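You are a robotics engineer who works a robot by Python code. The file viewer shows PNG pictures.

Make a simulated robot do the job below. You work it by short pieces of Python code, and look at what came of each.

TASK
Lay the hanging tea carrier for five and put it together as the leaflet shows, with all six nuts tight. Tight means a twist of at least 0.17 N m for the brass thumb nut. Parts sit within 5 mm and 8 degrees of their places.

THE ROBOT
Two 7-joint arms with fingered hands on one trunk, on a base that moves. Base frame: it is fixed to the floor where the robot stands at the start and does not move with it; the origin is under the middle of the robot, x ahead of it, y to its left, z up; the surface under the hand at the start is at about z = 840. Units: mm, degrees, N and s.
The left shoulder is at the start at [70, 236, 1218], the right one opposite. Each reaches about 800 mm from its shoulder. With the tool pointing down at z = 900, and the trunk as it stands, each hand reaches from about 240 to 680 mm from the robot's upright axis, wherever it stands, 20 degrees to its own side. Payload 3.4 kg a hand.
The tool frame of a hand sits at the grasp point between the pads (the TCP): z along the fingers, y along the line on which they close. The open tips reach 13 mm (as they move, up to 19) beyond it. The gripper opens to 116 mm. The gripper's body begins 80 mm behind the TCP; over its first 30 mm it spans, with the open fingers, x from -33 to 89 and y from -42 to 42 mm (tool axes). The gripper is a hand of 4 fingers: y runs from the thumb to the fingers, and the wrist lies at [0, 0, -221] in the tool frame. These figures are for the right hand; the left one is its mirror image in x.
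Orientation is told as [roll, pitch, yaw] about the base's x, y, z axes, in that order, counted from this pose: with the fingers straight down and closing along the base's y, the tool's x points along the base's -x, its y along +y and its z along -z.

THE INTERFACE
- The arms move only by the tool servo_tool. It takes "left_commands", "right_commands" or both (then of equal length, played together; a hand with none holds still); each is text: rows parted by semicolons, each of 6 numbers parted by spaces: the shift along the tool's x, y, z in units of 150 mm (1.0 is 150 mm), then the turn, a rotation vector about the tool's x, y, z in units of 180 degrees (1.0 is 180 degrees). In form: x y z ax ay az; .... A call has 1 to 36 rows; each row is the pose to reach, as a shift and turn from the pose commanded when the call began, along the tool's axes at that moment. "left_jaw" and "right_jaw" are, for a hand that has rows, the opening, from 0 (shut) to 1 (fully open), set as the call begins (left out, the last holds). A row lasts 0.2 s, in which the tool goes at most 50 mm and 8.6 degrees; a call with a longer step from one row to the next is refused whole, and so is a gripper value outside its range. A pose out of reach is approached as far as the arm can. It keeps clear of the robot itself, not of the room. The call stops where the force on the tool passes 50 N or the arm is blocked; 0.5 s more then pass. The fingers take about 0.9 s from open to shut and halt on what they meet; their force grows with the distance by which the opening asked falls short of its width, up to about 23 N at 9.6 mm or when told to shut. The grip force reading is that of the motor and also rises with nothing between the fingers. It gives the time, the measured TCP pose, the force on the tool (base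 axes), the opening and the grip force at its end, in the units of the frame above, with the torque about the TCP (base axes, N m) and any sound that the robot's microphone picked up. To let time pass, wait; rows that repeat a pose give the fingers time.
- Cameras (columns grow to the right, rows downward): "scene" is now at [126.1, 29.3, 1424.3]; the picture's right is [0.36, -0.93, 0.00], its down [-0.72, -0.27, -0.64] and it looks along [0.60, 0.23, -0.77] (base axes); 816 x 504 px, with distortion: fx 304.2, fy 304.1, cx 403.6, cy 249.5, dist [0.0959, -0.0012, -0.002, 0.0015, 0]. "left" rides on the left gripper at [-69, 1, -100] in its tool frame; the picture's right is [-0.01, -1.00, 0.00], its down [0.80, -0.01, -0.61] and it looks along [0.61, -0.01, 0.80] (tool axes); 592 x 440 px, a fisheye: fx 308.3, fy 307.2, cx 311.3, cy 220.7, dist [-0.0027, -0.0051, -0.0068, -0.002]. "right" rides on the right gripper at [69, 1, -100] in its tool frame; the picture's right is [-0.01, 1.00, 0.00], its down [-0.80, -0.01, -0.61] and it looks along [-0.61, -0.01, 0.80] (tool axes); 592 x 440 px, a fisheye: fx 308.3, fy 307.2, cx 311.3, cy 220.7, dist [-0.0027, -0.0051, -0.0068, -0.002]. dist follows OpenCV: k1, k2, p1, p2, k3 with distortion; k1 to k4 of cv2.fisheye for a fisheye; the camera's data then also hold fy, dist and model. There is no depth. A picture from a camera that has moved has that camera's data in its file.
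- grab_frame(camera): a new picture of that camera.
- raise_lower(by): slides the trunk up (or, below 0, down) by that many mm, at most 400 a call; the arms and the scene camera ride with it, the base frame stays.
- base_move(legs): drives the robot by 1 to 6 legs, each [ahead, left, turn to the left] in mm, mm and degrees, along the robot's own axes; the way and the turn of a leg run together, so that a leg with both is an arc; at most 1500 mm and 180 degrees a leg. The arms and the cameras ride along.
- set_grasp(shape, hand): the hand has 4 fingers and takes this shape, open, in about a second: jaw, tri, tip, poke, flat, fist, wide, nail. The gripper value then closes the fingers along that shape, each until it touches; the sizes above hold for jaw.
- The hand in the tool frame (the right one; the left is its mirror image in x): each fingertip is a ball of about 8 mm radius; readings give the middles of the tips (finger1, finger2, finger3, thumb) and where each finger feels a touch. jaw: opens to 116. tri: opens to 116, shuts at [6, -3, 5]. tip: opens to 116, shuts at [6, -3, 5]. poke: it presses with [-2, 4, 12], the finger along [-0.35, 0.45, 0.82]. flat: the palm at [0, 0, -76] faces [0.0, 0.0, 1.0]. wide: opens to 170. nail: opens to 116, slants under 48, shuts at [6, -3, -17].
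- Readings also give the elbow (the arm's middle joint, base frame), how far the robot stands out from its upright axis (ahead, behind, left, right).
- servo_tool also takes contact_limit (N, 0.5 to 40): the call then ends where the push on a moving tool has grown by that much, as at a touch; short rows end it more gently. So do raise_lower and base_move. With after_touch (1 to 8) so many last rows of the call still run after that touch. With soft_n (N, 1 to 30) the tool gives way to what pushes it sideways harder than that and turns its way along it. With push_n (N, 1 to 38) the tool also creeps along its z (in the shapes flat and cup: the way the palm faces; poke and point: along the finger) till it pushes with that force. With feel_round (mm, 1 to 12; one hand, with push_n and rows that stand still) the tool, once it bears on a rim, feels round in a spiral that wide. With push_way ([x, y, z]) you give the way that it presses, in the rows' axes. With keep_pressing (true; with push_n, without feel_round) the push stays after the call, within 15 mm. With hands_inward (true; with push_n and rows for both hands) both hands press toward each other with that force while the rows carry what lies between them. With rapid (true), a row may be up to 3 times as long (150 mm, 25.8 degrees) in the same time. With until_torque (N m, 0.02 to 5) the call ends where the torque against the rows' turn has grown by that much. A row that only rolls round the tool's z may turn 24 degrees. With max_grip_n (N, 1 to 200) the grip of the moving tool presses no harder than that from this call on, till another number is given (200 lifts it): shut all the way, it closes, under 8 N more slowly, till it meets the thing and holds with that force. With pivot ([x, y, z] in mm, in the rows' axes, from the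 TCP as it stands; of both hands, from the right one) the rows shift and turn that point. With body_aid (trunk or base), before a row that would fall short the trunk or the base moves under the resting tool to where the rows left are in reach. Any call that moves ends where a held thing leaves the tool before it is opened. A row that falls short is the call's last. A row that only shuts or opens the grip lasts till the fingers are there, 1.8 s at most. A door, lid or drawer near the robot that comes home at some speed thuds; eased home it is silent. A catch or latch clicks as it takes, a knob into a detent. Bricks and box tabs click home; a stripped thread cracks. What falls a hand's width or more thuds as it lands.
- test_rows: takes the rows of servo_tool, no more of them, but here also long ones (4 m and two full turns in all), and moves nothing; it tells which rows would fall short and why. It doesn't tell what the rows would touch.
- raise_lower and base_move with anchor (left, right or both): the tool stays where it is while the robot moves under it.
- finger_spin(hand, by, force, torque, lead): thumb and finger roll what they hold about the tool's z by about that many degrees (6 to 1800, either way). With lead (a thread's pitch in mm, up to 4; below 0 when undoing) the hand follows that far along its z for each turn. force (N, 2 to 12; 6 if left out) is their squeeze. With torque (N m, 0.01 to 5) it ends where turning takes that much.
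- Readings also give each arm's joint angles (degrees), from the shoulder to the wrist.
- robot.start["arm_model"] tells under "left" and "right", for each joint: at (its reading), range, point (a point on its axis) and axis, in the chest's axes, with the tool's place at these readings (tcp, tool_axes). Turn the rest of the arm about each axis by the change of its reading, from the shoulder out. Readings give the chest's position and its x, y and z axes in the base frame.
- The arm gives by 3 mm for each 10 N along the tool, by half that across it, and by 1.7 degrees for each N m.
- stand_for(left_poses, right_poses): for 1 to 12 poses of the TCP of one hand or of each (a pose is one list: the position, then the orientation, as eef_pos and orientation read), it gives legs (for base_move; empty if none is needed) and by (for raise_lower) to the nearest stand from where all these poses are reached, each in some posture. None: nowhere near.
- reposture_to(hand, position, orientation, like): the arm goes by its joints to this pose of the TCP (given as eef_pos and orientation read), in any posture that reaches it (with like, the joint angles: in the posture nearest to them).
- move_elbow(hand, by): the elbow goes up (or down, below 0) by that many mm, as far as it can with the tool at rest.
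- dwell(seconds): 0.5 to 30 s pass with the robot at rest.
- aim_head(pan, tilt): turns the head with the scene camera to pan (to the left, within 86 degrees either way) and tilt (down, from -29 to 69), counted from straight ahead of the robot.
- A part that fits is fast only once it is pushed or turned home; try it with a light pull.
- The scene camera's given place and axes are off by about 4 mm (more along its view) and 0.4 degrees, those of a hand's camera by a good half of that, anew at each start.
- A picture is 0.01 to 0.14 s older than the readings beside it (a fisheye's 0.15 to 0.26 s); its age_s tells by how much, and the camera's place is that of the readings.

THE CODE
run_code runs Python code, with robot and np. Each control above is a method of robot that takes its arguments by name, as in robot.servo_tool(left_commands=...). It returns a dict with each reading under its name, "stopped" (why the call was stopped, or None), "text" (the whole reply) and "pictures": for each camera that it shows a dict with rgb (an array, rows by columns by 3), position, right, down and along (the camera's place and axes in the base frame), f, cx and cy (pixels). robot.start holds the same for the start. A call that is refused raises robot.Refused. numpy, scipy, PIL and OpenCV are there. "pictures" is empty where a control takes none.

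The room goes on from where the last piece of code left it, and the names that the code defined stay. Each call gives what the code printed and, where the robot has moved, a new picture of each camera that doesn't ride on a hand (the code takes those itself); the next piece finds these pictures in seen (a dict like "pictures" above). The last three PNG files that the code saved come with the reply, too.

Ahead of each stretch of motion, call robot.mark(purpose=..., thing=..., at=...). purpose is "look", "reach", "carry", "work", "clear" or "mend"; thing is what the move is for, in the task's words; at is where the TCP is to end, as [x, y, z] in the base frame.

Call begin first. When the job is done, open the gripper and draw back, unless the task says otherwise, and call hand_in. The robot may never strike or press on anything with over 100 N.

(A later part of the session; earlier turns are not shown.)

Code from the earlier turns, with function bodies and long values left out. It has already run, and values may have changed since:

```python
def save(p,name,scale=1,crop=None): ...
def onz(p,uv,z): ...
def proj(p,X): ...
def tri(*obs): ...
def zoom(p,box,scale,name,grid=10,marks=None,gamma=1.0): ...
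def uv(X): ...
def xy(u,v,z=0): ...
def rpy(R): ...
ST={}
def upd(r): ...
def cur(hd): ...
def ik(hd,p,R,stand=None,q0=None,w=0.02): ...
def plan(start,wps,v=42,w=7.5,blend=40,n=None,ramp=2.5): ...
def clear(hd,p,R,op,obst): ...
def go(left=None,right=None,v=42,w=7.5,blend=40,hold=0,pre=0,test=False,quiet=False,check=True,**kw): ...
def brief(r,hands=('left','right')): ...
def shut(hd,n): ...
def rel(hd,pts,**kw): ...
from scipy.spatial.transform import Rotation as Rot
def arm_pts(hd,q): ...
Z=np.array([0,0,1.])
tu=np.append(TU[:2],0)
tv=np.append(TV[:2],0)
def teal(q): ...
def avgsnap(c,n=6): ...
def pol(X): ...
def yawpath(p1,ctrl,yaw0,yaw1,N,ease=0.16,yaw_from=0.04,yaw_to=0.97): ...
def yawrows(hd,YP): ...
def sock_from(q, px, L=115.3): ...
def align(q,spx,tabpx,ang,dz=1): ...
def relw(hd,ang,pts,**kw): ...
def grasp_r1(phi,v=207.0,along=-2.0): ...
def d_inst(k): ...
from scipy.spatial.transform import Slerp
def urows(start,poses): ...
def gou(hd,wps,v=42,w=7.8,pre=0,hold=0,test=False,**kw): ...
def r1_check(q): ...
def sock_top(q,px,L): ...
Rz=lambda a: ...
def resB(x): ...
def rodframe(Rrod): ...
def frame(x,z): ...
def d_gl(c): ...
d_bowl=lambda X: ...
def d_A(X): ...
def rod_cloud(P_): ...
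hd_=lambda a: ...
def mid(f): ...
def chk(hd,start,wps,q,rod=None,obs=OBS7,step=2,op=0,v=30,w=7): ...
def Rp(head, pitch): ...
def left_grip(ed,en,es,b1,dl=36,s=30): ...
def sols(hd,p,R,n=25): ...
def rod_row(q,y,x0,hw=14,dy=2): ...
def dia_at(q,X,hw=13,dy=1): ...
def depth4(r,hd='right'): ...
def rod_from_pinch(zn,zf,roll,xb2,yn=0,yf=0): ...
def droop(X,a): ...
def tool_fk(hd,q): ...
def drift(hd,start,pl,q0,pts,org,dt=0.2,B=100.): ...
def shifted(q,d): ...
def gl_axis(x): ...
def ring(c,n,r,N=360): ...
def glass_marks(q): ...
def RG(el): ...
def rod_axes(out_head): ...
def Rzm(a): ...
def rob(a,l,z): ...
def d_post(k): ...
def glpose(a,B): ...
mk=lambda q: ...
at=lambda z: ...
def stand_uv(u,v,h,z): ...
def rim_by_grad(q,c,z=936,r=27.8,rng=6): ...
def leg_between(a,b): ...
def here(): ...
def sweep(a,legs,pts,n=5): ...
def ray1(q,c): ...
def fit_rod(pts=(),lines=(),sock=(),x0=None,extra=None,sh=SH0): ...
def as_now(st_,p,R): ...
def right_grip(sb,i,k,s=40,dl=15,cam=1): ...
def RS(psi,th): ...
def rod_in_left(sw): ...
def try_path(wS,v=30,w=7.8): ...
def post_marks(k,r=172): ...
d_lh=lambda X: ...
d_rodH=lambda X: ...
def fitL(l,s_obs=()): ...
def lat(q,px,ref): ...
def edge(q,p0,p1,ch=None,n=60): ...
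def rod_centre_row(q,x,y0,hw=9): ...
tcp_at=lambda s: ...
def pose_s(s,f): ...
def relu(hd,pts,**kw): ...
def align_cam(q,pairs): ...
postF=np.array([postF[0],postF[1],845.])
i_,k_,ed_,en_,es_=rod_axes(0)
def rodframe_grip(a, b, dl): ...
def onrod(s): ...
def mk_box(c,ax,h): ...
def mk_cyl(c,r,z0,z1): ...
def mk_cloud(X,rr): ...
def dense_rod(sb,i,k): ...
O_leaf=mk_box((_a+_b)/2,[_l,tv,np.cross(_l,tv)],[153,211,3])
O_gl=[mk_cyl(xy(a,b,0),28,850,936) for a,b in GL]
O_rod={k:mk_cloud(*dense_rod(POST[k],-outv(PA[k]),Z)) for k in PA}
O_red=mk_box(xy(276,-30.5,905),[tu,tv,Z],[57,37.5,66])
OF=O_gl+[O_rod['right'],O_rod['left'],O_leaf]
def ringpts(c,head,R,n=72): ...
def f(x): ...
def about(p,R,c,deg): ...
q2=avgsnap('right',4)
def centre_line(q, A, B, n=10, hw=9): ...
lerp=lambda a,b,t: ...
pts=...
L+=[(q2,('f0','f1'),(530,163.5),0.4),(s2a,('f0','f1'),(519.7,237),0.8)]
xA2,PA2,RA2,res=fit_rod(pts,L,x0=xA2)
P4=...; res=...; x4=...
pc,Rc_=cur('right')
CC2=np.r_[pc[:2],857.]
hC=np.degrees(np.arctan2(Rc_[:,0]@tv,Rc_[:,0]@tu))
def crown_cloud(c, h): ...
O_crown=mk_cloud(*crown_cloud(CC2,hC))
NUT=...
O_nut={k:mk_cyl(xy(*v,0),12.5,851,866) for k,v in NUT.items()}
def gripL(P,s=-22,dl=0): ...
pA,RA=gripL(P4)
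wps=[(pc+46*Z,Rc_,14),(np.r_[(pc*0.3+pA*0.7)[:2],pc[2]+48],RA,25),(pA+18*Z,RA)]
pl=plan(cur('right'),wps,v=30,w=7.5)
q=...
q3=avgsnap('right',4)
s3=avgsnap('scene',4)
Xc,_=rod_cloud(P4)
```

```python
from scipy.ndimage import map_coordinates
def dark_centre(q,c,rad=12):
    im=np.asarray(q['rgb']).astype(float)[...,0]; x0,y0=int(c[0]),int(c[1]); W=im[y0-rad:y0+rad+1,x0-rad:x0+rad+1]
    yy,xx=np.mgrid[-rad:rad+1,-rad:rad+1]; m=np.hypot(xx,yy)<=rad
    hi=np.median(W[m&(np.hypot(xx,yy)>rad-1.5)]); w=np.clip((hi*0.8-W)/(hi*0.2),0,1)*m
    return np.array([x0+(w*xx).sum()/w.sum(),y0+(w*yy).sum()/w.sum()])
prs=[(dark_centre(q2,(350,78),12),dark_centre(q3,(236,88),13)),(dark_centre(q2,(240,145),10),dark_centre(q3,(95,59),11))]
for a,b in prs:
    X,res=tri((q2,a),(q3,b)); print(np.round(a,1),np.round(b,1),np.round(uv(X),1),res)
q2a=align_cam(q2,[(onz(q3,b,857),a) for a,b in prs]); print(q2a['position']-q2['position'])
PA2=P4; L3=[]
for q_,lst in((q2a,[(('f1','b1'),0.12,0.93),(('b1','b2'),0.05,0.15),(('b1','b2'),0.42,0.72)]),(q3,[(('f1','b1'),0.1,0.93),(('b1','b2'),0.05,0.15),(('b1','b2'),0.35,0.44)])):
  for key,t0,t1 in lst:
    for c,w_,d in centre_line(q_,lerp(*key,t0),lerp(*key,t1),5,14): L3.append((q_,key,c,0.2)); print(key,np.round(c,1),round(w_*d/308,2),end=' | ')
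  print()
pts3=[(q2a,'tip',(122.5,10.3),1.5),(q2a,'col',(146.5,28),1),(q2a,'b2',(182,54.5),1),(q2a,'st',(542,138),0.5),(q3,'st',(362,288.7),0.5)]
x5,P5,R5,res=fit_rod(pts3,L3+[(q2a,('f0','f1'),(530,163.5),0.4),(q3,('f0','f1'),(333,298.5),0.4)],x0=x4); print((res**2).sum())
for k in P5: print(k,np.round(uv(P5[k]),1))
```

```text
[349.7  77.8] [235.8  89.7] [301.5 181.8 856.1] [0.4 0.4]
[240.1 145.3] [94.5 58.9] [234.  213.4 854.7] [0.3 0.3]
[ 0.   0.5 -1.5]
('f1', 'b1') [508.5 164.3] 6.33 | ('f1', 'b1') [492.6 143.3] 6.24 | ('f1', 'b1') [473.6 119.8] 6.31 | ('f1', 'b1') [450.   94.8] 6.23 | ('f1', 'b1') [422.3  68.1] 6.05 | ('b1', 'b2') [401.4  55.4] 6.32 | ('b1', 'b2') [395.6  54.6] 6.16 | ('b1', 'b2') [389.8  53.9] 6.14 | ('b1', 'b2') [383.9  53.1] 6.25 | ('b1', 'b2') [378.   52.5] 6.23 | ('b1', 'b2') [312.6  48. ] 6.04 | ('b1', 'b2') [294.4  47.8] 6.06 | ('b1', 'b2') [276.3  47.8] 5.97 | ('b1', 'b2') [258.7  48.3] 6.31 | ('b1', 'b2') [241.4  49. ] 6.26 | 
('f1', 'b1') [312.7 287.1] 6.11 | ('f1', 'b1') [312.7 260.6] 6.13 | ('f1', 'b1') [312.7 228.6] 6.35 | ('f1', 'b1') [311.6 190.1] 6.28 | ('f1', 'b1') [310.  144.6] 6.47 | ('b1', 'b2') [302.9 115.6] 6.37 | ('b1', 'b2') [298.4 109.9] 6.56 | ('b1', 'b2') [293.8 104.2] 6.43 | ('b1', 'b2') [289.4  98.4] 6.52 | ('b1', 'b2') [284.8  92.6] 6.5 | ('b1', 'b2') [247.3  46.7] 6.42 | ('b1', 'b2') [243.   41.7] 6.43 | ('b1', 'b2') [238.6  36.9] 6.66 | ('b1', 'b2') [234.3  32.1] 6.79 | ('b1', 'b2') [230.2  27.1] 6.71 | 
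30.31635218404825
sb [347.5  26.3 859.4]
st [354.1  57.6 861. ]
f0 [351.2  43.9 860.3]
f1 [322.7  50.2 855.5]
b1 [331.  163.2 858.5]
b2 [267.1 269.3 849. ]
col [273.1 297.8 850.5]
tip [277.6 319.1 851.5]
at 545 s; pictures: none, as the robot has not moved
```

```python
pA,RA=gripL(P5,-24); RA=frame(np.r_[RA[:2,0],0.012],-Z); pA=pA+RA[:,1]*(-0.5); print(np.round(uv(pA),1),rpy(RA), np.round(cur('right')[1].T@(pA-cur('right')[0]),1))
lower=(onrod(-43),onrod(-5))
for dl in(0,5,10,15,20):
    p,R=rodframe_grip(*lower,dl); out=[]
    for dz in(0,10,14,18,22,26,54):
        q,e=ik('right',postF+p+dz*Z,R,None,[46,18,-33,42,126,-83,-18])
        out.append((dz,int(clear('right',postF+p+dz*Z,R,4,OF).min()),int(clear('right',postF+p+dz*Z,R,18,OF).min()),int(q[3])))
    print(dl,out)
def rod_in_tool(dl):
    p,R=rodframe_grip(*lower,dl); X,r=dense_rod(np.zeros(3),i_,k_); return (X-p)@R,r
def sim(wps,dl,q=None,start=None,v=40,w=7.5,op=4,step=1,extra=[]):
    Xr,rr=rod_in_tool(dl); pl=plan(start or cur('right'),wps,v=v,w=w); q=ST['right_joint angles'] if q is None else q
    tab=lambda P:P[:,2]-np.where((np.atleast_2d(P)-xy(0,0,0))@tv<246,851,840)
    for p_,R_ in pl[step-1::step]:
        q,e=ik('right',p_,R_,None,q); X=p_+Xr@R_.T; A=arm_pts('right',q); FA=np.linspace(A[3],A[5],12)
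        print(np.round(uv(p_)),'rod',[int((o(X)-rr).min()) for o in [O_crown,O_gl[2],O_gl[3],O_rod['right'],O_leaf,tab,O_red]],'hand',[int(c) for c in clear('right',p_,R_,op,[O_crown,O_gl[2],O_rod['right'],O_leaf,O_red])],'fa',[int(o(FA).min()-50) for o in(O_leaf,O_red,O_crown)],np.round(q),round(e,1))
    return q
pF,RF=rodframe_grip(*lower,10); pF=postF+pF
print(np.round(uv(pF),1),rpy(RF))
sl=Slerp([0,1],Rot.from_matrix([RA,RF]))
mid=xy(312,330,1030)
wps=[(pA+np.array([0,0,45.])+6*tu,RA,30),(xy(325,190,990),sl(0.45).as_matrix(),50),(mid,RF)]
q=sim(wps,6,start=(pA,RA))
q=sim([(pF+70*Z-20*tv,RF,25),(pF+54*Z,RF)],10,q=q,start=(mid,RF))
```

```text
[328.7 139.2 862.4] [  0.    0.7 -86. ] [-0.4 -0.7 19.2]
0 [(0, -13, -18, 60), (10, -10, -11, 62), (14, -6, -7, 63), (18, -2, -3, 64), (22, 1, 0, 65), (26, 5, 4, 66), (54, 33, 32, 70)]
5 [(0, -10, -15, 52), (10, -9, -11, 54), (14, -6, -7, 55), (18, -2, -3, 56), (22, 1, 0, 57), (26, 5, 4, 58), (54, 33, 32, 63)]
10 [(0, -7, -11, 41), (10, -6, -10, 45), (14, -3, -6, 46), (18, 0, -2, 47), (22, 3, 1, 48), (26, 6, 5, 49), (54, 34, 33, 55)]
15 [(0, -3, -7, 25), (10, -2, -6, 30), (14, 0, -3, 32), (18, 2, 0, 34), (22, 5, 3, 35), (26, 8, 6, 36), (54, 35, 34, 44)]
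20 [(0, 1, -2, 11), (10, 1, -1, 11), (14, 3, 0, 11), (18, 5, 2, 11), (22, 8, 5, 11), (26, 11, 9, 11), (54, 37, 35, 29)]
[299.5 458.5 951.6] [80.  82.2  8.2]
[330. 139. 870.] rod [6, 69, 165, 167, 73, 4, 20] hand [13, 181, 237, 84, 81] fa [150, 110, 114] [ 62.  52. -65.  68.  74. -86.  28.] 0.0
[333. 140. 893.] rod [28, 69, 166, 168, 78, 27, 22] hand [19, 188, 243, 88, 82] fa [159, 123, 134] [ 65.  52. -65.  69.  75. -89.  28.] 0.0
[333. 147. 917.] rod [28, 63, 159, 164, 90, 44, 29] hand [22, 199, 248, 90, 87] fa [174, 134, 155] [ 66.  53. -62.  69.  78. -90.  27.] 0.0
[332. 153. 930.] rod [32, 60, 155, 157, 97, 45, 38] hand [29, 214, 248, 91, 86] fa [190, 134, 168] [ 65.  55. -59.  69.  84. -90.  23.] 0.0
[330. 162. 945.] rod [42, 75, 160, 145, 102, 47, 51] hand [34, 208, 245, 93, 89] fa [204, 134, 180] [ 64.  56. -56.  68.  90. -90.  19.] 0.0
[329. 172. 960.] rod [53, 100, 173, 136, 108, 50, 66] hand [42, 200, 242, 97, 93] fa [216, 133, 188] [ 63.  56. -53.  66.  96. -90.  16.] 0.0
[327. 184. 973.] rod [54, 122, 191, 131, 114, 52, 84] hand [41, 192, 238, 101, 100] fa [223, 131, 191] [ 62.  56. -50.  65. 102. -90.  13.] 0.0
[325. 199. 985.] rod [52, 144, 208, 124, 111, 55, 107] hand [43, 182, 233, 103, 106] fa [226, 126, 190] [ 60.  55. -48.  64. 107. -90.  10.] 0.0
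[323. 214. 994.] rod [48, 156, 223, 122, 91, 55, 131] hand [48, 174, 227, 100, 111] fa [224, 117, 184] [ 58.  54. -45.  62. 113. -90.   7.] 0.0
[ 321.  231. 1002.] rod [43, 161, 234, 123, 70, 54, 159] hand [54, 163, 217, 95, 117] fa [217, 106, 172] [ 56.  52. -43.  60. 118. -90.   4.] 0.0
[ 319.  252. 1008.] rod [47, 158, 234, 122, 49, 54, 191] hand [57, 152, 206, 88, 103] fa [205, 94, 156] [ 54.  50. -41.  59. 122. -90.   2.] 0.0
[ 317.  272. 1014.] rod [65, 143, 228, 120, 38, 56, 224] hand [65, 135, 195, 85, 89] fa [189, 83, 137] [ 52.  47. -39.  57. 126. -90.  -1.] 0.0
[ 315.  293. 1019.] rod [90, 123, 211, 120, 40, 70, 257] hand [72, 119, 184, 87, 79] fa [170, 74, 115] [ 50.  44. -37.  55. 130. -90.  -4.] 0.0
[ 314.  314. 1025.] rod [119, 101, 187, 120, 44, 74, 291] hand [71, 105, 173, 89, 74] fa [149, 70, 92] [ 49.  40. -35.  52. 134. -91.  -7.] 0.0
[ 312.  326. 1029.] rod [137, 87, 171, 118, 47, 78, 311] hand [70, 98, 166, 90, 76] fa [134, 71, 77] [ 49.  37. -34.  50. 136. -92.  -9.] 0.0
[ 312.  330. 1030.] rod [143, 83, 165, 117, 48, 79, 318] hand [70, 96, 164, 89, 77] fa [129, 72, 71] [ 49.  36. -34.  49. 136. -92. -10.] 0.0
[ 311.  337. 1029.] rod [150, 77, 158, 107, 48, 79, 323] hand [73, 91, 160, 88, 83] fa [124, 76, 67] [ 48.  36. -34.  50. 136. -91.  -9.] 0.0
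[ 309.  360. 1028.] rod [170, 62, 138, 89, 50, 77, 345] hand [79, 79, 148, 89, 102] fa [110, 86, 56] [ 48.  35. -34.  53. 136. -88.  -9.] 0.0
[ 304.  396. 1025.] rod [204, 45, 104, 66, 52, 74, 382] hand [67, 64, 127, 91, 134] fa [90, 105, 43] [ 47.  32. -35.  56. 135. -83.  -8.] 0.0
[ 300.  433. 1021.] rod [233, 45, 72, 58, 53, 70, 419] hand [65, 50, 111, 81, 168] fa [78, 125, 37] [ 47.  29. -37.  58. 133. -79.  -7.] 0.0
[ 300.  453. 1010.] rod [248, 51, 58, 62, 48, 60, 438] hand [63, 39, 109, 72, 185] fa [69, 137, 33] [ 47.  26. -38.  56. 132. -77.  -8.] 0.0
[ 300.  459. 1006.] rod [252, 54, 54, 64, 45, 55, 444] hand [62, 34, 110, 69, 190] fa [66, 140, 31] [ 47.  25. -38.  55. 132. -77.  -9.] 0.0
at 545 s; pictures: none, as the robot has not moved
```

```python
st=cur('right'); pl=plan(st,[(pA+2.5*Z,RA)],v=5.5,w=3,ramp=1.5)+[(pA+d*Z,RA) for d in(1.7,0.9,0.1,-0.7,-1.5)]
r=upd(robot.servo_tool(right_commands=urows(st,pl),contact_limit=1.5)); brief(r,['right']); print(r['right_fingertips'],r.get('right_touch'),r['stopped']); print(np.round(uv(cur('right')[0]),1))
```

```text
right pos [635.5, 232.8, 863.6] rpy [0.0, 1.0, -86.1] F [-0.6, 0.1, -0.5] T [-0.01, -0.02, 0.01] w 16.4 gf 0.1 q [61, 52, -65, 69, 74, -85, 28]
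  t 547.0 chest z 1198.1 ["stopped in row 9 (right hand): the force on the tool changed by as much as was asked; the commanded pose now lies on the row's line, as far along as the tool got"]
[[18.7, 17.3, 5.4], [-19.0, 15.6, 5.2], [-18.7, -17.0, 5.1], [17.5, -17.1, 5.1]] None stopped in row 9 (right hand): the force on the tool changed by as much as was asked; the commanded pose now lies on the row's line, as far along as the tool got
[329.7 139.8 863.6]
at 547 s; pictures: scene
```

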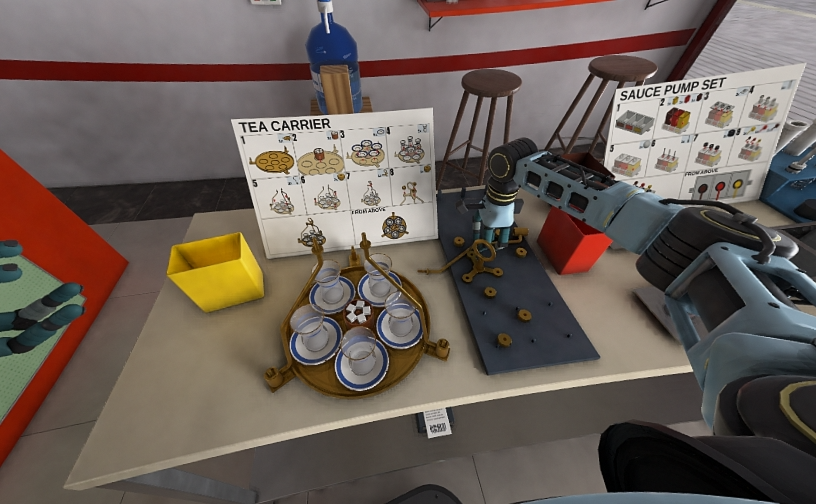

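```python
q4=avgsnap('right',3); zoom(q4,(230,90,400,345),4,'a.png',gamma=0.7,marks=proj(q4,rod_cloud(P5)[0]))
im=np.asarray(q4['rgb']).astype(float); 
for y in(156,232): print(y,''.join('B' if im[y,x,0]-im[y,x,2]>15 else ('g' if im[y,x,1]-im[y,x,0]>12 and im[y,x,1]>=im[y,x,2]-3 else '.') for x in range(280,345)))
```

```text
156 gggggggggg.............BBBBBBBBBBBBBBBBB...................g.gggg
232 gggggggggggg..............BBBBBBBBBBBBBBBB..................ggggg
at 547 s; pictures: a.png
```

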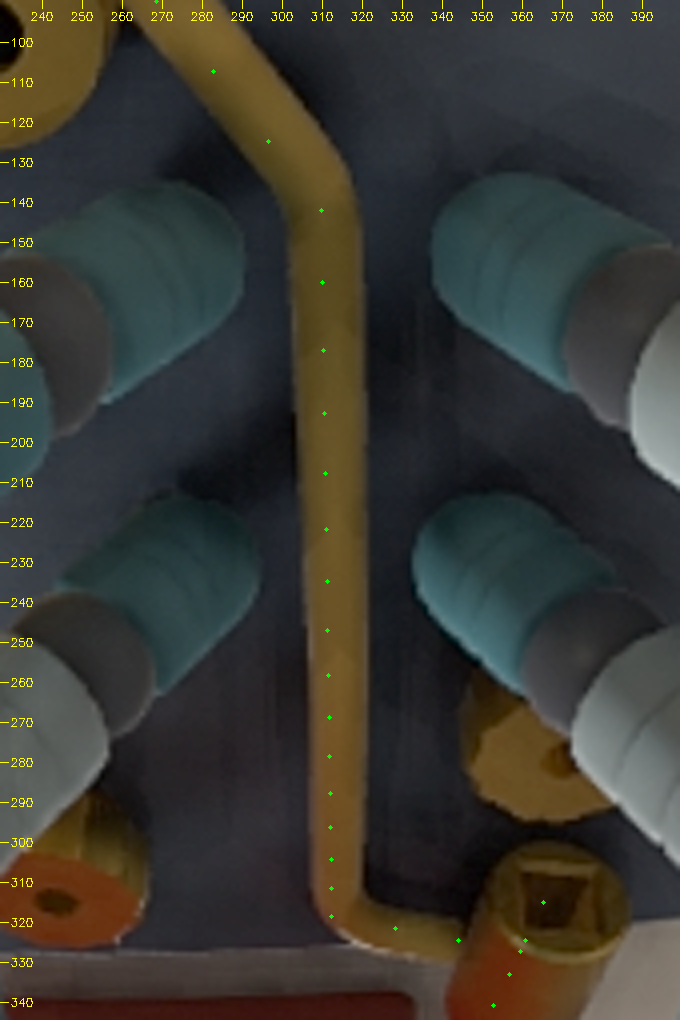

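```python
r=shut('right',3); print(r.get('right_touch'),depth4(r))
```

```text
right pos [635.4, 233.0, 863.6] rpy [0.0, 1.0, -86.1] F [0.8, -0.6, -0.5] T [0.0, 0.0, -0.01] w 3.9 gf 3.4 q [61, 52, -65, 69, 74, -85, 28]
  t 548.1 chest z 1198.1 ['right_touch: [[18.0, 3.1, 6.8], [-19.6, 3.1, 3.7], [-19.2, -3.9, 4.4], [18.9, -4.3, 6.0]]']
  tips [[18.3, 8.9, 6.0], [-19.1, 8.5, 3.2], [-18.9, -10.3, 3.6], [18.2, -9.9, 4.3]]
[[18.0, 3.1, 6.8], [-19.6, 3.1, 3.7], [-19.2, -3.9, 4.4], [18.9, -4.3, 6.0]] [-2.85, 0.87]
at 548 s; pictures: scene
```

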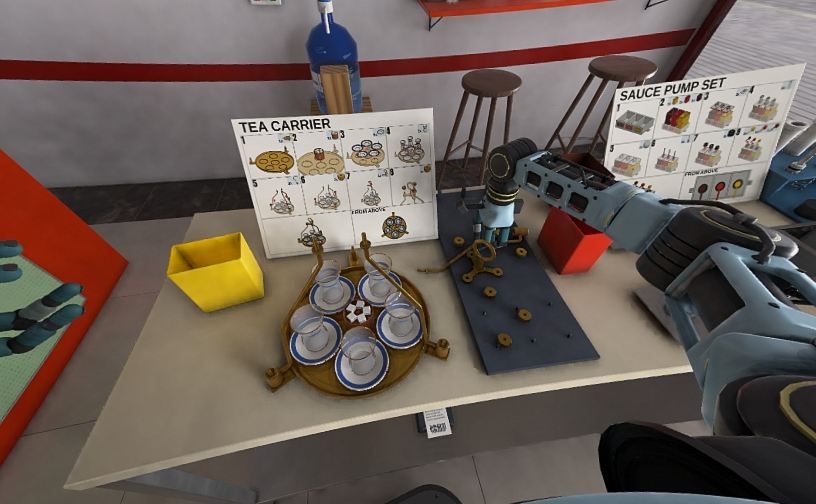

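```python
q5=avgsnap('right',4); zoom(q5,(260,110,390,345),4.5,'a.png',gamma=0.7,marks=proj(q5,rod_cloud(P5)[0]))
im=np.asarray(q5['rgb']).astype(float); 
for y in(153,156,159,229,232,235): print(y,''.join('B' if im[y,x,0]-im[y,x,2]>15 else ('g' if im[y,x,1]-im[y,x,0]>8 else '.') for x in range(290,335)))
```

```text
153 gggggggggggggggg..BBBBBBB..gggggggggggggggggg
156 gggggggggggggggg..BBBBBBB.ggggggggggggggggggg
159 gggggggggggggggg.BBBBBBBBB.gggggggggggggggggg
229 gggggggggggggggg..BBBBBBBBBBBgggggggggggggggg
232 ggggggggggggggggg..BBBBBBBBBggggggggggggggggg
235 ggggggggggggggggg..BBBBBBBBBggggggggggggggggg
at 548 s; pictures: a.png
```

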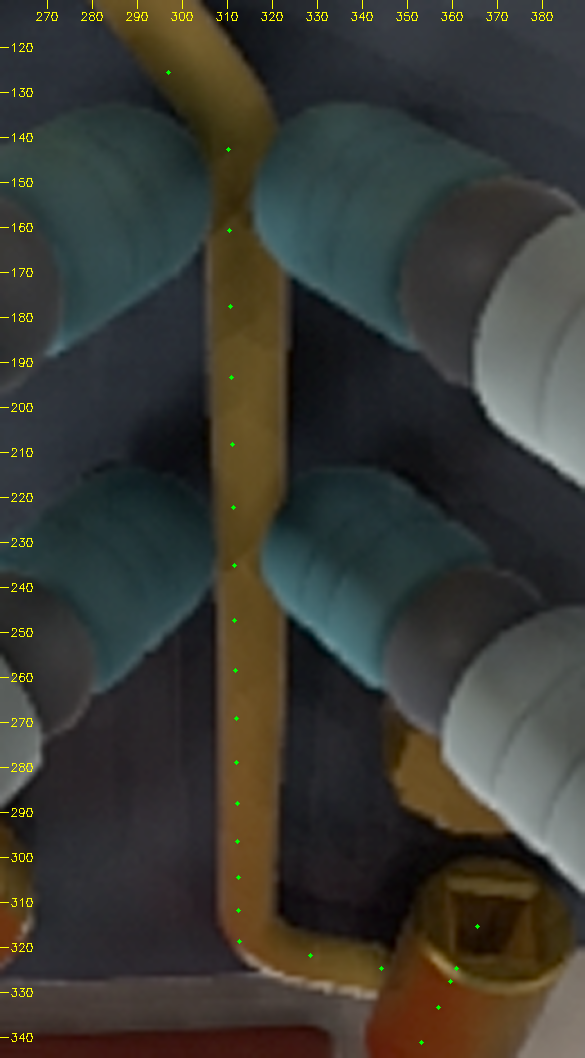

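```python
pad=onz(q5,dark_centre(q5,(220,100),14),857); print(np.round(uv(pad),1))
P6={k:v.copy() for k,v in P5.items()}
dl_=[onz(q5,c,854.7) for c,w_,d in centre_line(q5,P5['b1']+(P5['b2']-P5['b1'])*0.08,P5['b1']+(P5['b2']-P5['b1'])*0.14,3,18)]
print([np.round(uv(a),1) for a in dl_])
dd=(P5['b2']-P5['b1']); dd[2]=0; dd/=np.linalg.norm(dd); a0=np.mean(dl_,0)
pv=xy(351,44,855)
for yaw in(5,6,7,8):
    Q=Rot.from_euler('z',yaw,degrees=True).as_matrix(); a1=pv+Q@(a0-pv); d1=Q@dd; print(yaw,'off',round(float(np.cross(d1,pad-a1)[2]),1),'along',round(float(d1@(pad-(pv+Q@(P5['b1']-pv)))),1))
zoom(q5,(130,0,400,200),4,'a.png',gamma=0.7,marks=proj(q5,[pad]+dl_))
```

```text
[301.7 183.2 857. ]
[array([327.7, 172.1, 854.7]), array([325.5, 175.3, 854.7]), array([323.5, 178.6, 854.7])]
5 off 3.9 along 29.1
6 off 1.4 along 28.4
7 off -1.0 along 27.6
8 off -3.4 along 26.8
at 548 s; pictures: a.png
```

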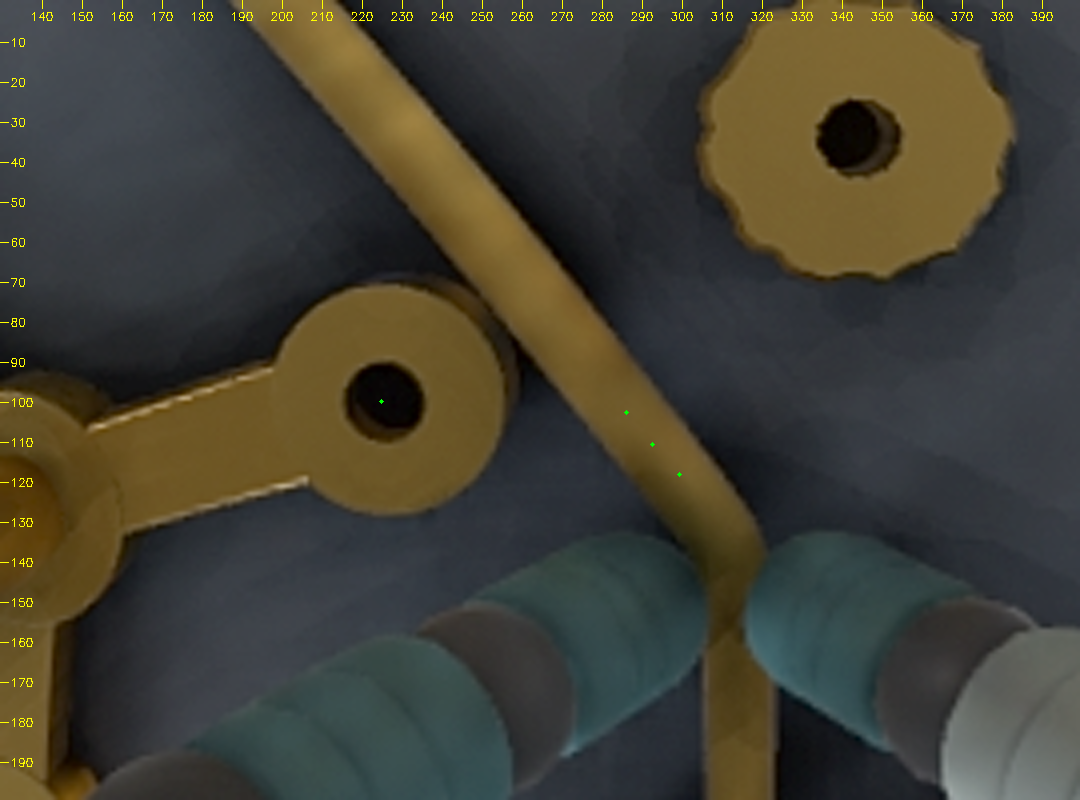

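```python
p0,R0=cur('right'); ax=-R0[:,1] if np.cross(R0[:,1],R0[:,0])[2]<0 else R0[:,1]
def swing(pitch,yaw):
    Q=Rot.from_euler('z',yaw,degrees=True).as_matrix()@Rot.from_rotvec(np.radians(pitch)*ax).as_matrix(); return pv+Q@(p0-pv),Q@R0
pl=[swing(0,0),swing(1.8,0),swing(3.9,0.2),swing(4.8,1.8),swing(4.8,4.5),swing(4.4,6.2),swing(3.2,6.3),swing(2.8,6.3)]
print([np.round(uv(a),1).tolist() for a,b in pl]); print(np.round(clear('right',*pl[-1],16,[O_crown,O_nut['D']]),1))
assert pl[3][0][2]>p0[2]+5
robot.mark(purpose='mend',thing='third rod (prop it on the crown for a safe grip)',at=[float(v) for v in pl[-1][0]])
r=upd(robot.servo_tool(right_commands=urows((p0,R0),pl),right_jaw=0.0,max_grip_n=5)); brief(r,['right']); print(r['right_fingertips'],depth4(r))
```

```text
[[329.6, 140.0, 863.6], [329.6, 139.7, 866.6], [329.2, 139.1, 870.0], [326.5, 138.2, 871.4], [322.1, 137.0, 871.4], [319.4, 136.2, 870.8], [319.2, 136.4, 868.8], [319.2, 136.5, 868.2]]
[ 9.5 26.8]
right pos [632.3, 232.3, 872.2] rpy [0.2, 5.4, -84.5] F [0.0, -0.8, 1.3] T [-0.05, 0.03, -0.05] w 0.6 gf 5.1 q [60, 55, -62, 70, 78, -84, 24]
  t 549.6 chest z 1198.2 ['stopped in row 6 (right hand): the held thing left the tool; the commanded pose is now the measured one']
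[[18.9, 3.2, 2.9], [-18.9, 3.5, 2.8], [-18.9, -5.0, 2.5], [19.0, -5.6, 4.5]] [None, None]
at 550 s; pictures: scene
```

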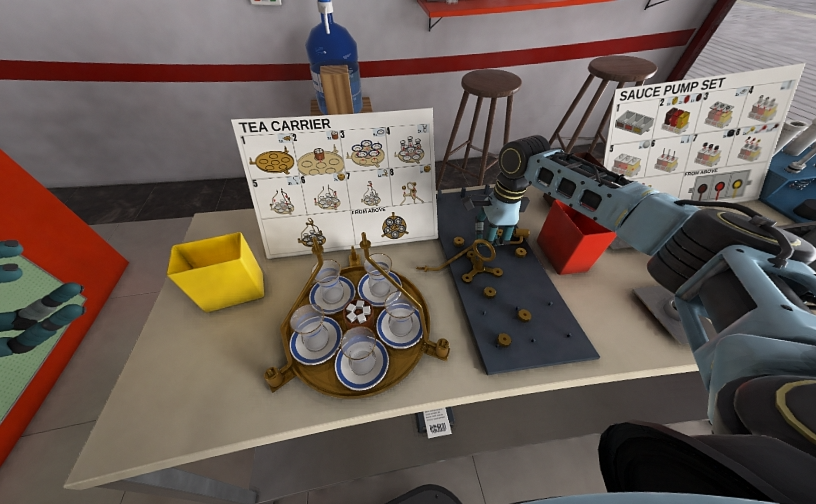

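```python
q6=avgsnap('right',3); zoom(q6,(130,0,420,350),3,'a.png',gamma=0.7,grid=20)
```

```text
at 550 s; pictures: a.png
```

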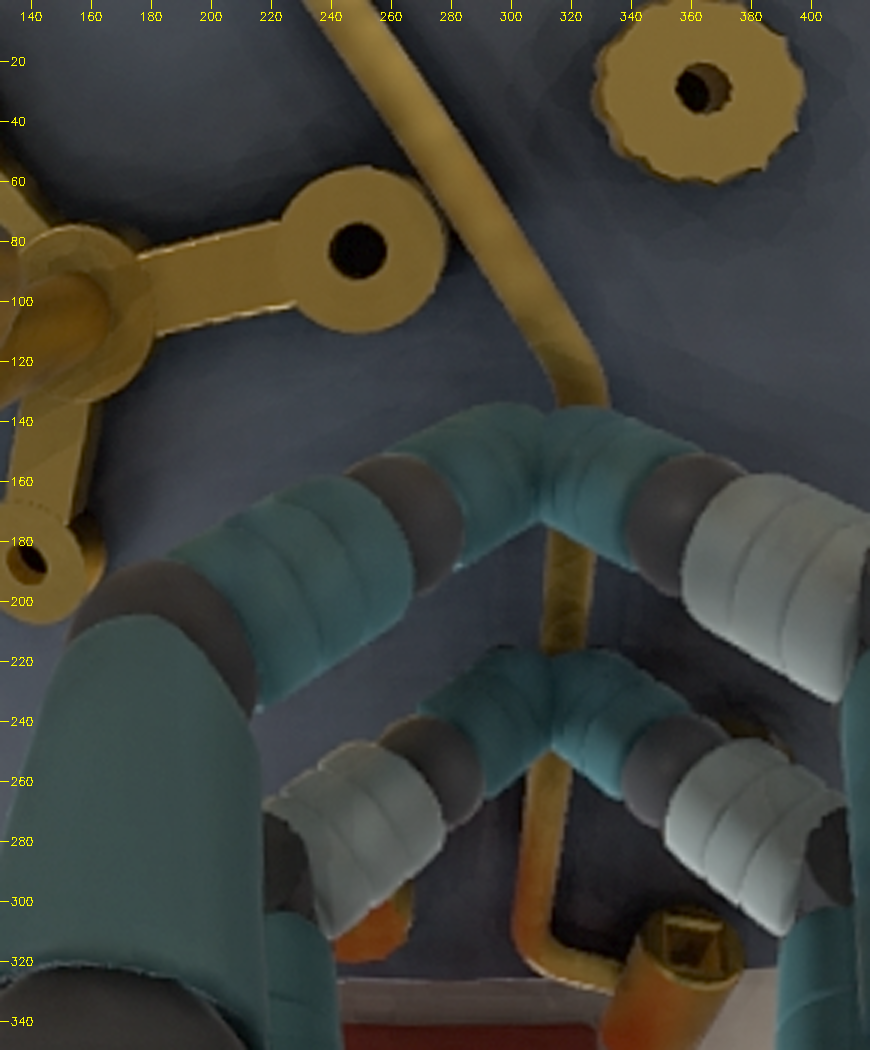

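```python
L6=[]; PA2=P5
for key,t0,t1 in[(('f1','b1'),0.1,0.3),(('b1','b2'),0.05,0.4)]:
    for c,w_,d in centre_line(q6,lerp(*key,t0),lerp(*key,t1),4,18): L6.append((q6,key,c,0.2)); print(key,np.round(c,1),round(w_*d/308,2))
x7,P7,R7,res=fit_rod([(q6,'st',(360,315),0.6)],L6+[(q6,('f0','f1'),(325,323.5),0.4),(q6,('f1','b1'),(318.5,195),0.3)],x0=x5,extra=lambda P,R:[(P['b1'][2]-854.5)*3,(P['b2'][2]-854.5)*1,(P['st'][2]-861.5)*2]); print((res**2).sum())
for k in P7: print(k,np.round(uv(P7[k]),1))
pA,RA=gripL(P7,-24); RA=frame(np.r_[RA[:2,0],0.0],-Z)
for du,dz in[(0,30),(8,30),(15,30)]:
    print(du,dz,[np.round(clear('right',pA+du*tu+dz*Z,RA,op,[O_crown,O_nut['E'],O_nut['F'],O_nut['D'],O_leaf,O_red])).tolist() for op in(60,90,116)])
```

```text
('f1', 'b1') [306.6 305.1] 6.58
('f1', 'b1') [307.8 296.7] 6.53
('f1', 'b1') [309.  287.7] 6.75
('f1', 'b1') [310.2 278.2] 6.67
('b1', 'b2') [318.5 117. ] 6.18
33.33212453963849
sb [341.1  27.8 862.8]
st [349.9  58.5 860.5]
f0 [346.1  45.1 861.5]
f1 [317.6  53.2 862.6]
b1 [333.5 165.2 855.2]
b2 [276.  275.2 851.9]
col [283.9 303.2 849.8]
tip [289.9 324.1 848.3]
0 30 [[6.0, 17.0, 39.0, 42.0, 85.0, 85.0], [4.0, 22.0, 48.0, 44.0, 85.0, 85.0], [-3.0, 30.0, 58.0, 49.0, 86.0, 85.0]]
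8 30 [[10.0, 20.0, 39.0, 43.0, 84.0, 85.0], [8.0, 27.0, 49.0, 43.0, 84.0, 85.0], [3.0, 36.0, 59.0, 47.0, 85.0, 85.0]]
15 30 [[14.0, 23.0, 35.0, 45.0, 83.0, 86.0], [13.0, 32.0, 44.0, 44.0, 83.0, 86.0], [10.0, 42.0, 53.0, 46.0, 83.0, 86.0]]
at 550 s; pictures: none, as the robot has not moved
```

```python
robot.mark(purpose='mend',thing='third rod (grip anew with the nails)',at=[float(v) for v in pA])
r=go(right=[(pA+15*tu+32*Z,RA)],v=25,right_jaw=0.4)
r=upd(robot.set_grasp(shape='nail',hand='right')); brief(r,['right']); print(r['right_fingertips'])
r=go(right=[(pA+24*Z,RA)],v=6,right_jaw=19/116); print(r['right_fingertips'])
```

```text
right pos [650.0, 236.3, 892.7] rpy [0.2, 0.1, -90.2] F [0.2, -0.4, -0.2] T [-0.02, -0.01, 0.0] w 46.0 gf 0.0 q [65, 50, -64, 65, 73, -89, 31]
  t 550.8 chest z 1198.1 []
right pos [650.2, 235.8, 892.2] rpy [0.2, 0.1, -90.2] F [-0.8, 0.8, -0.5] T [-0.02, -0.01, 0.0] w 115.9 gf 0.1 q [65, 50, -64, 65, 73, -89, 31]
  t 551.7 chest z 1198.1 []
[[18.5, 65.0, 5.0], [-18.8, 65.5, 5.8], [-19.9, -64.4, 4.8], [19.6, -64.7, 5.3]]
right pos [636.6, 234.6, 886.5] rpy [-0.2, 0.0, -89.9] F [0.9, 0.4, 0.7] T [0.0, 0.01, -0.01] w 19.1 gf 0.1 q [63, 52, -64, 70, 73, -89, 33]
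  t 555.1 chest z 1198.1 []
[[18.9, 17.5, -17.6], [-18.9, 18.4, -16.5], [-18.6, -17.9, -16.7], [18.9, -17.3, -17.8]]
at 555 s; pictures: scene
```

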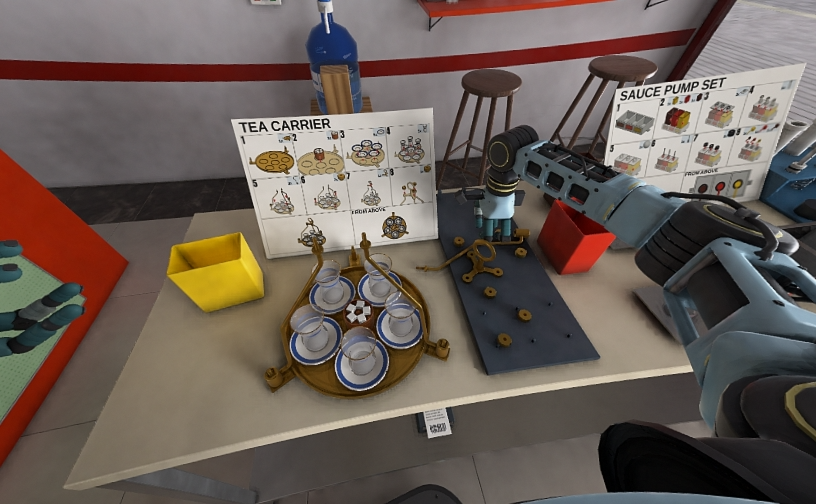

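```python
q7=avgsnap('right',3); s7=avgsnap('scene',3); save(q7,'a.png',2); zoom(s7,(450,180,545,280),9,'b.png',gamma=0.7)
```

```text
at 555 s; pictures: a.png, b.png
```

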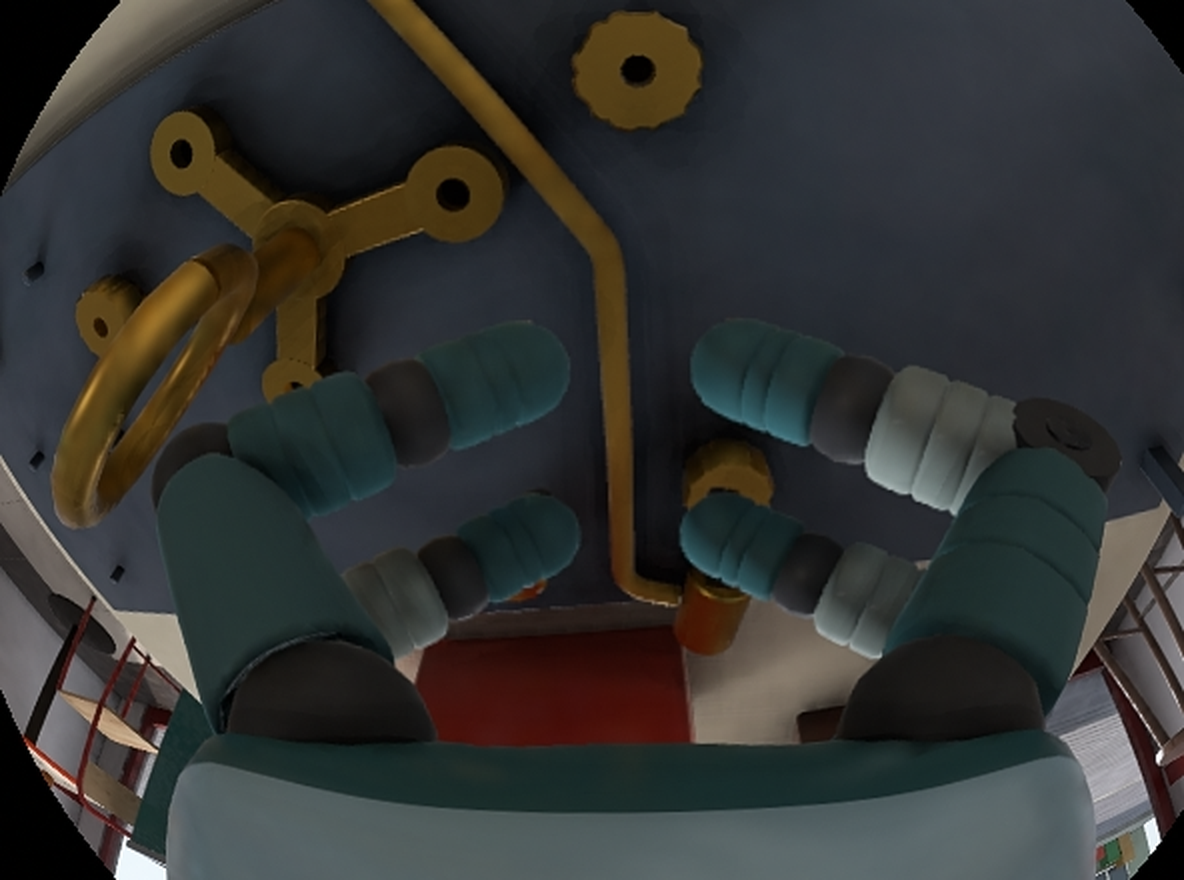

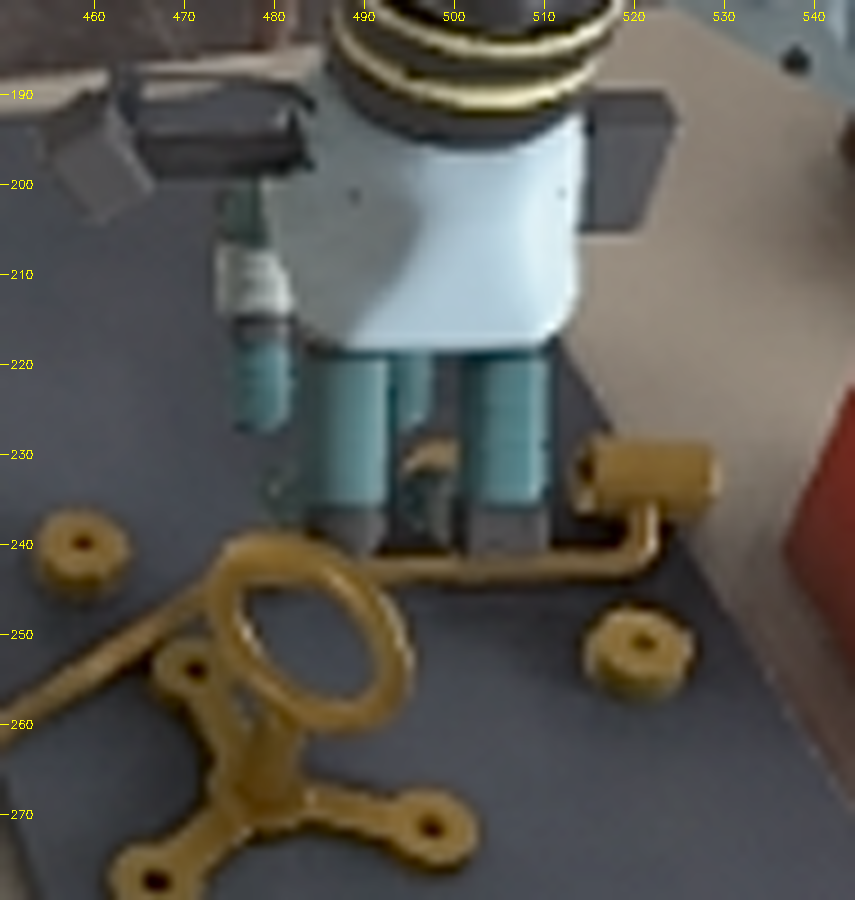

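```python
L7=[]; PA2=P5
for key,t0,t1 in[(('f1','b1'),0.1,0.9),(('b1','b2'),0.06,0.16),(('b1','b2'),0.36,0.44)]:
    for c,w_,d in centre_line(q7,lerp(*key,t0),lerp(*key,t1),5,18): L7.append((q7,key,c,0.2)); print(key,np.round(c,1),round(w_*d/308,2),end='|')
x7,P7,R7,res=fit_rod([],L7+[(q7,('f0','f1'),(330,297.5),0.4)],x0=x5,extra=lambda P,R:[(P['b1'][2]-854.5)*3,(P['b2'][2]-854.5)*1,(P['st'][2]-861.5)*2]); print((res**2).sum())
for k in P7: print(k,np.round(uv(P7[k]),1))
p,R=cur('right'); print([np.round(R.T@(lerp2-p),1) for lerp2 in(P7['b1'],P7['f1'])])
print('mid of tips px',proj(q7,[p+R@np.array([19,0,-17]),p+R@np.array([-19,0,-17])]))
zoom(q7,(250,100,400,340),4,'a.png',gamma=0.7,marks=proj(q7,rod_cloud(P7)[0]))
```

```text
('f1', 'b1') [310.5 279.8] 6.45|('f1', 'b1') [310.1 255. ] 6.64|('f1', 'b1') [309.3 225.5] 6.35|('f1', 'b1') [307.4 190.4] 6.46|('f1', 'b1') [305.  149.3] 6.57|('b1', 'b2') [293.7 113.4] 6.64|('b1', 'b2') [289.2 108.1] 6.62|('b1', 'b2') [284.7 102.7] 6.61|('b1', 'b2') [280.2  97.2] 6.71|('b1', 'b2') [275.6  91.8] 6.7|('b1', 'b2') [239.3  48.7] 6.78|('b1', 'b2') [235.6  44.5] 6.57|('b1', 'b2') [232.1  40.4] 6.7|('b1', 'b2') [228.4  36.4] 6.84|('b1', 'b2') [224.8  32.4] 6.87|51.96825904184851
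sb [340.7  24.6 861.8]
st [349.   55.4 860.1]
f0 [345.4  41.9 860.8]
f1 [316.8  49.7 861.1]
b1 [331.2 162.  855.2]
b2 [272.  271.1 851.2]
col [279.7 299.3 849.7]
tip [285.3 320.3 848.5]
[array([20.4, -2.6, 31.3]), array([-92.8,  -1.1,  25.4])]
mid of tips px [[311.4 182.6]
 [312.3 266.6]]
at 555 s; pictures: a.png
```

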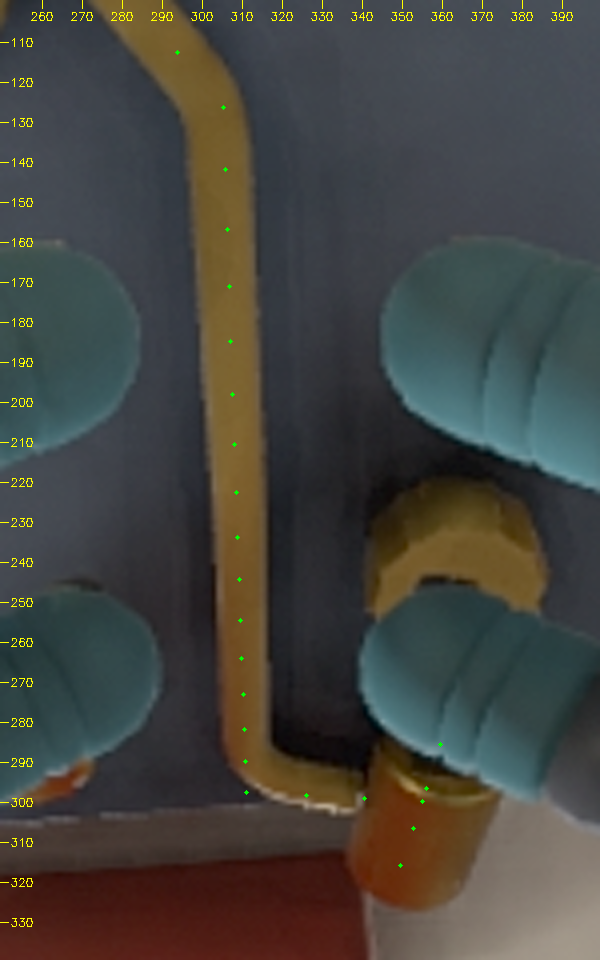

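```python
p,R=cur('right'); Rn=Rot.from_euler('z',0.75,degrees=True).as_matrix()@frame(np.r_[R[:2,0],0],-Z)
pn=p+R@np.array([-2.6,-3.2,0]); pn[2]=846
r=go(right=[(np.r_[pn[:2],866],Rn,8),(pn,Rn)],v=12)
r=rel('right',[(0,0,0)]*3,push_n=3); print(r['right_fingertips'],r.get('right_touch'))
```

```text
right pos [633.2, 232.3, 846.3] rpy [0.0, -0.1, -89.2] F [-0.3, 0.7, 0.1] T [-0.02, -0.02, 0.0] w 19.2 gf 0.0 q [59, 51, -64, 68, 72, -84, 31]
  t 556.9 chest z 1198.1 []
right pos [633.3, 232.1, 843.9] rpy [0.0, -0.1, -89.2] F [-0.9, -0.2, 0.7] T [0.02, -0.03, -0.01] w 19.2 gf 0.1 q [59, 51, -64, 68, 72, -83, 31]
  t 557.9 chest z 1198.1 []
[[18.9, 17.5, -17.6], [-18.9, 18.4, -16.5], [-18.6, -17.9, -16.7], [18.9, -17.3, -17.8]] None
at 558 s; pictures: scene
```

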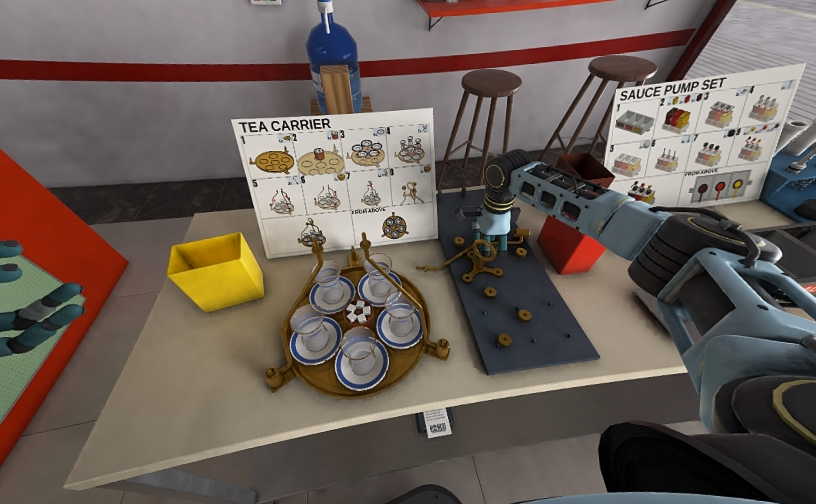

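```python
q8=avgsnap('right',3); zoom(q8,(230,120,420,375),4,'a.png',gamma=0.7,marks=proj(q8,rod_cloud(P7)[0])); print(ST['text'][-700:])
```

```text
ght_mean force: [0.16, -0.03, 0.06]
right_wrist_torque: [0.02, -0.03, -0.01]
right_grip_width: 19.2
right_finger_force: 0.1
right_shape: nail
right_fingertips: [[18.9, 17.5, -17.6], [-18.9, 18.4, -16.5], [-18.6, -17.9, -16.7], [18.9, -17.3, -17.8]]
right_joint angles: [58.9, 50.9, -64.2, 67.5, 72.1, -83.4, 31.2]
right_elbow: [363.3, 93.8, 1106.2]
right joints allow a turn about the tool's z of: [140.0, -200.0]
trunk travel left (down, up): [-704.0, 236.0]
robot x, y, heading: [-6.5, 422.7, 18.9]
stands out: [619.0, 263.0, 542.0, 502.0]
chest position: [-3.6, 427.8, 1198.1]
chest axes: [[0.9467, 0.3221, -0.0024], [-0.3221, 0.9467, -0.0002], [0.0022, 0.0009, 1.0]]
head pan, tilt: [-20.0, 48.0]
at 558 s; pictures: a.png
```

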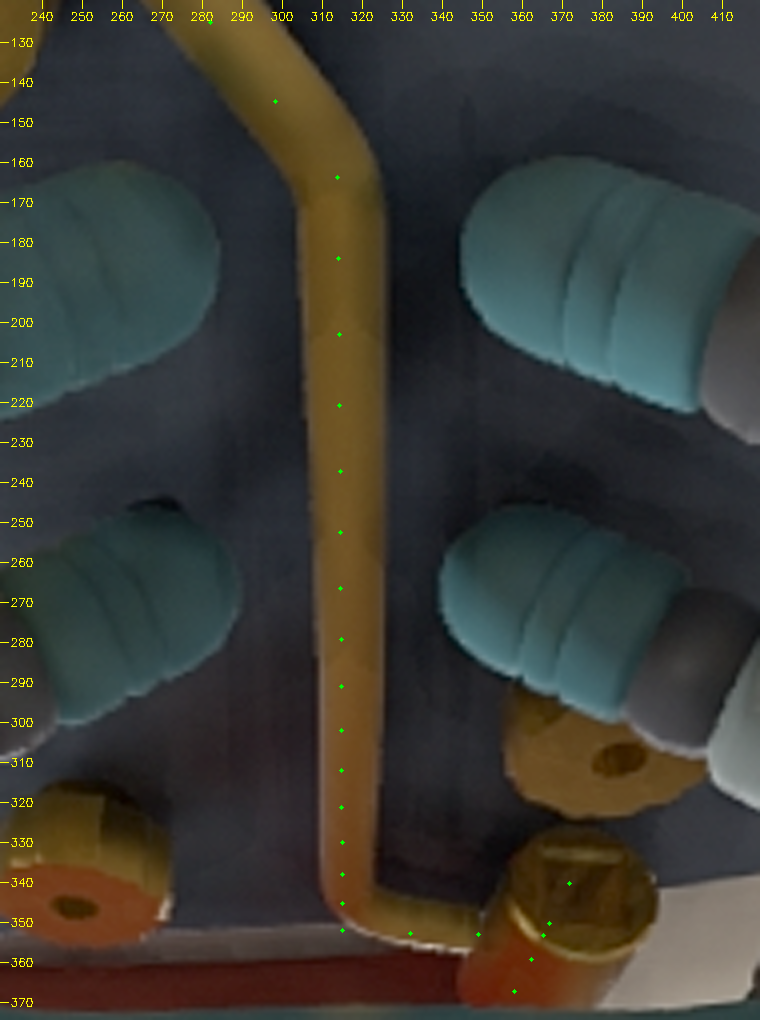

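```python
r=rel('right',[(0,0,0)]*4,push_n=3); print(r['right_fingertips'],r.get('right_touch'),r.get('right_mean force'))
r=rel('right',[(0,0,0)]*4,push_n=3,right_jaw=0.0,max_grip_n=5); print(r['right_fingertips'],r.get('right_touch'),r.get('right_mean force'))
```

```text
right pos [633.3, 231.7, 842.3] rpy [0.0, -0.1, -89.2] F [0.0, 0.0, 2.9] T [-0.04, -0.02, -0.06] w 19.2 gf 0.1 q [59, 51, -64, 67, 72, -83, 31]
  t 558.8 chest z 1198.2 ['right_touch: [[18.8, 14.6, -7.7], [-18.1, 13.9, -8.2], [-17.5, -13.8, -8.6], -]']
[[18.9, 17.5, -17.6], [-18.9, 18.4, -16.5], [-18.6, -17.9, -16.7], [18.9, -17.3, -17.8]] [[18.8, 14.6, -7.7], [-18.1, 13.9, -8.2], [-17.5, -13.8, -8.6], None] [0.01, -0.2, 0.94]
right pos [633.3, 233.3, 840.6] rpy [0.0, 0.0, -89.2] F [-1.0, 0.7, 2.1] T [0.03, -0.04, 0.0] w 4.3 gf 5.3 q [59, 51, -64, 67, 72, -83, 31]
  t 560.1 chest z 1198.1 ['right_touch: [[19.1, 3.2, -16.9], [-18.4, 4.0, -16.9], [-19.7, -3.1, -16.5], [18.8, -3.3, -15.7]]']
[[18.4, 9.3, -18.3], [-18.9, 10.1, -17.8], [-18.9, -8.5, -17.2], [19.4, -10.0, -17.5]] [[19.1, 3.2, -16.9], [-18.4, 4.0, -16.9], [-19.7, -3.1, -16.5], [18.8, -3.3, -15.7]] [-0.5, 0.15, 2.96]
at 560 s; pictures: scene
```

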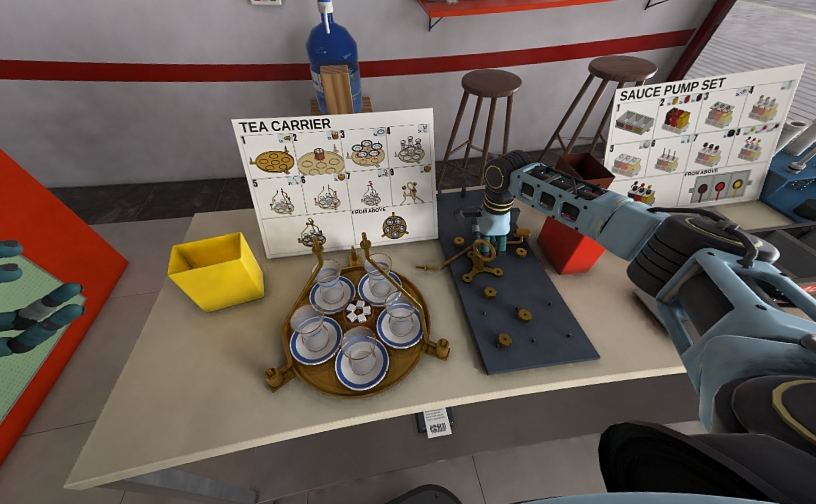

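```python
q9=avgsnap('right',3); zoom(q9,(230,120,420,375),4,'a.png',gamma=0.7,marks=proj(q9,rod_cloud(P7)[0]))
```

```text
at 560 s; pictures: a.png
```

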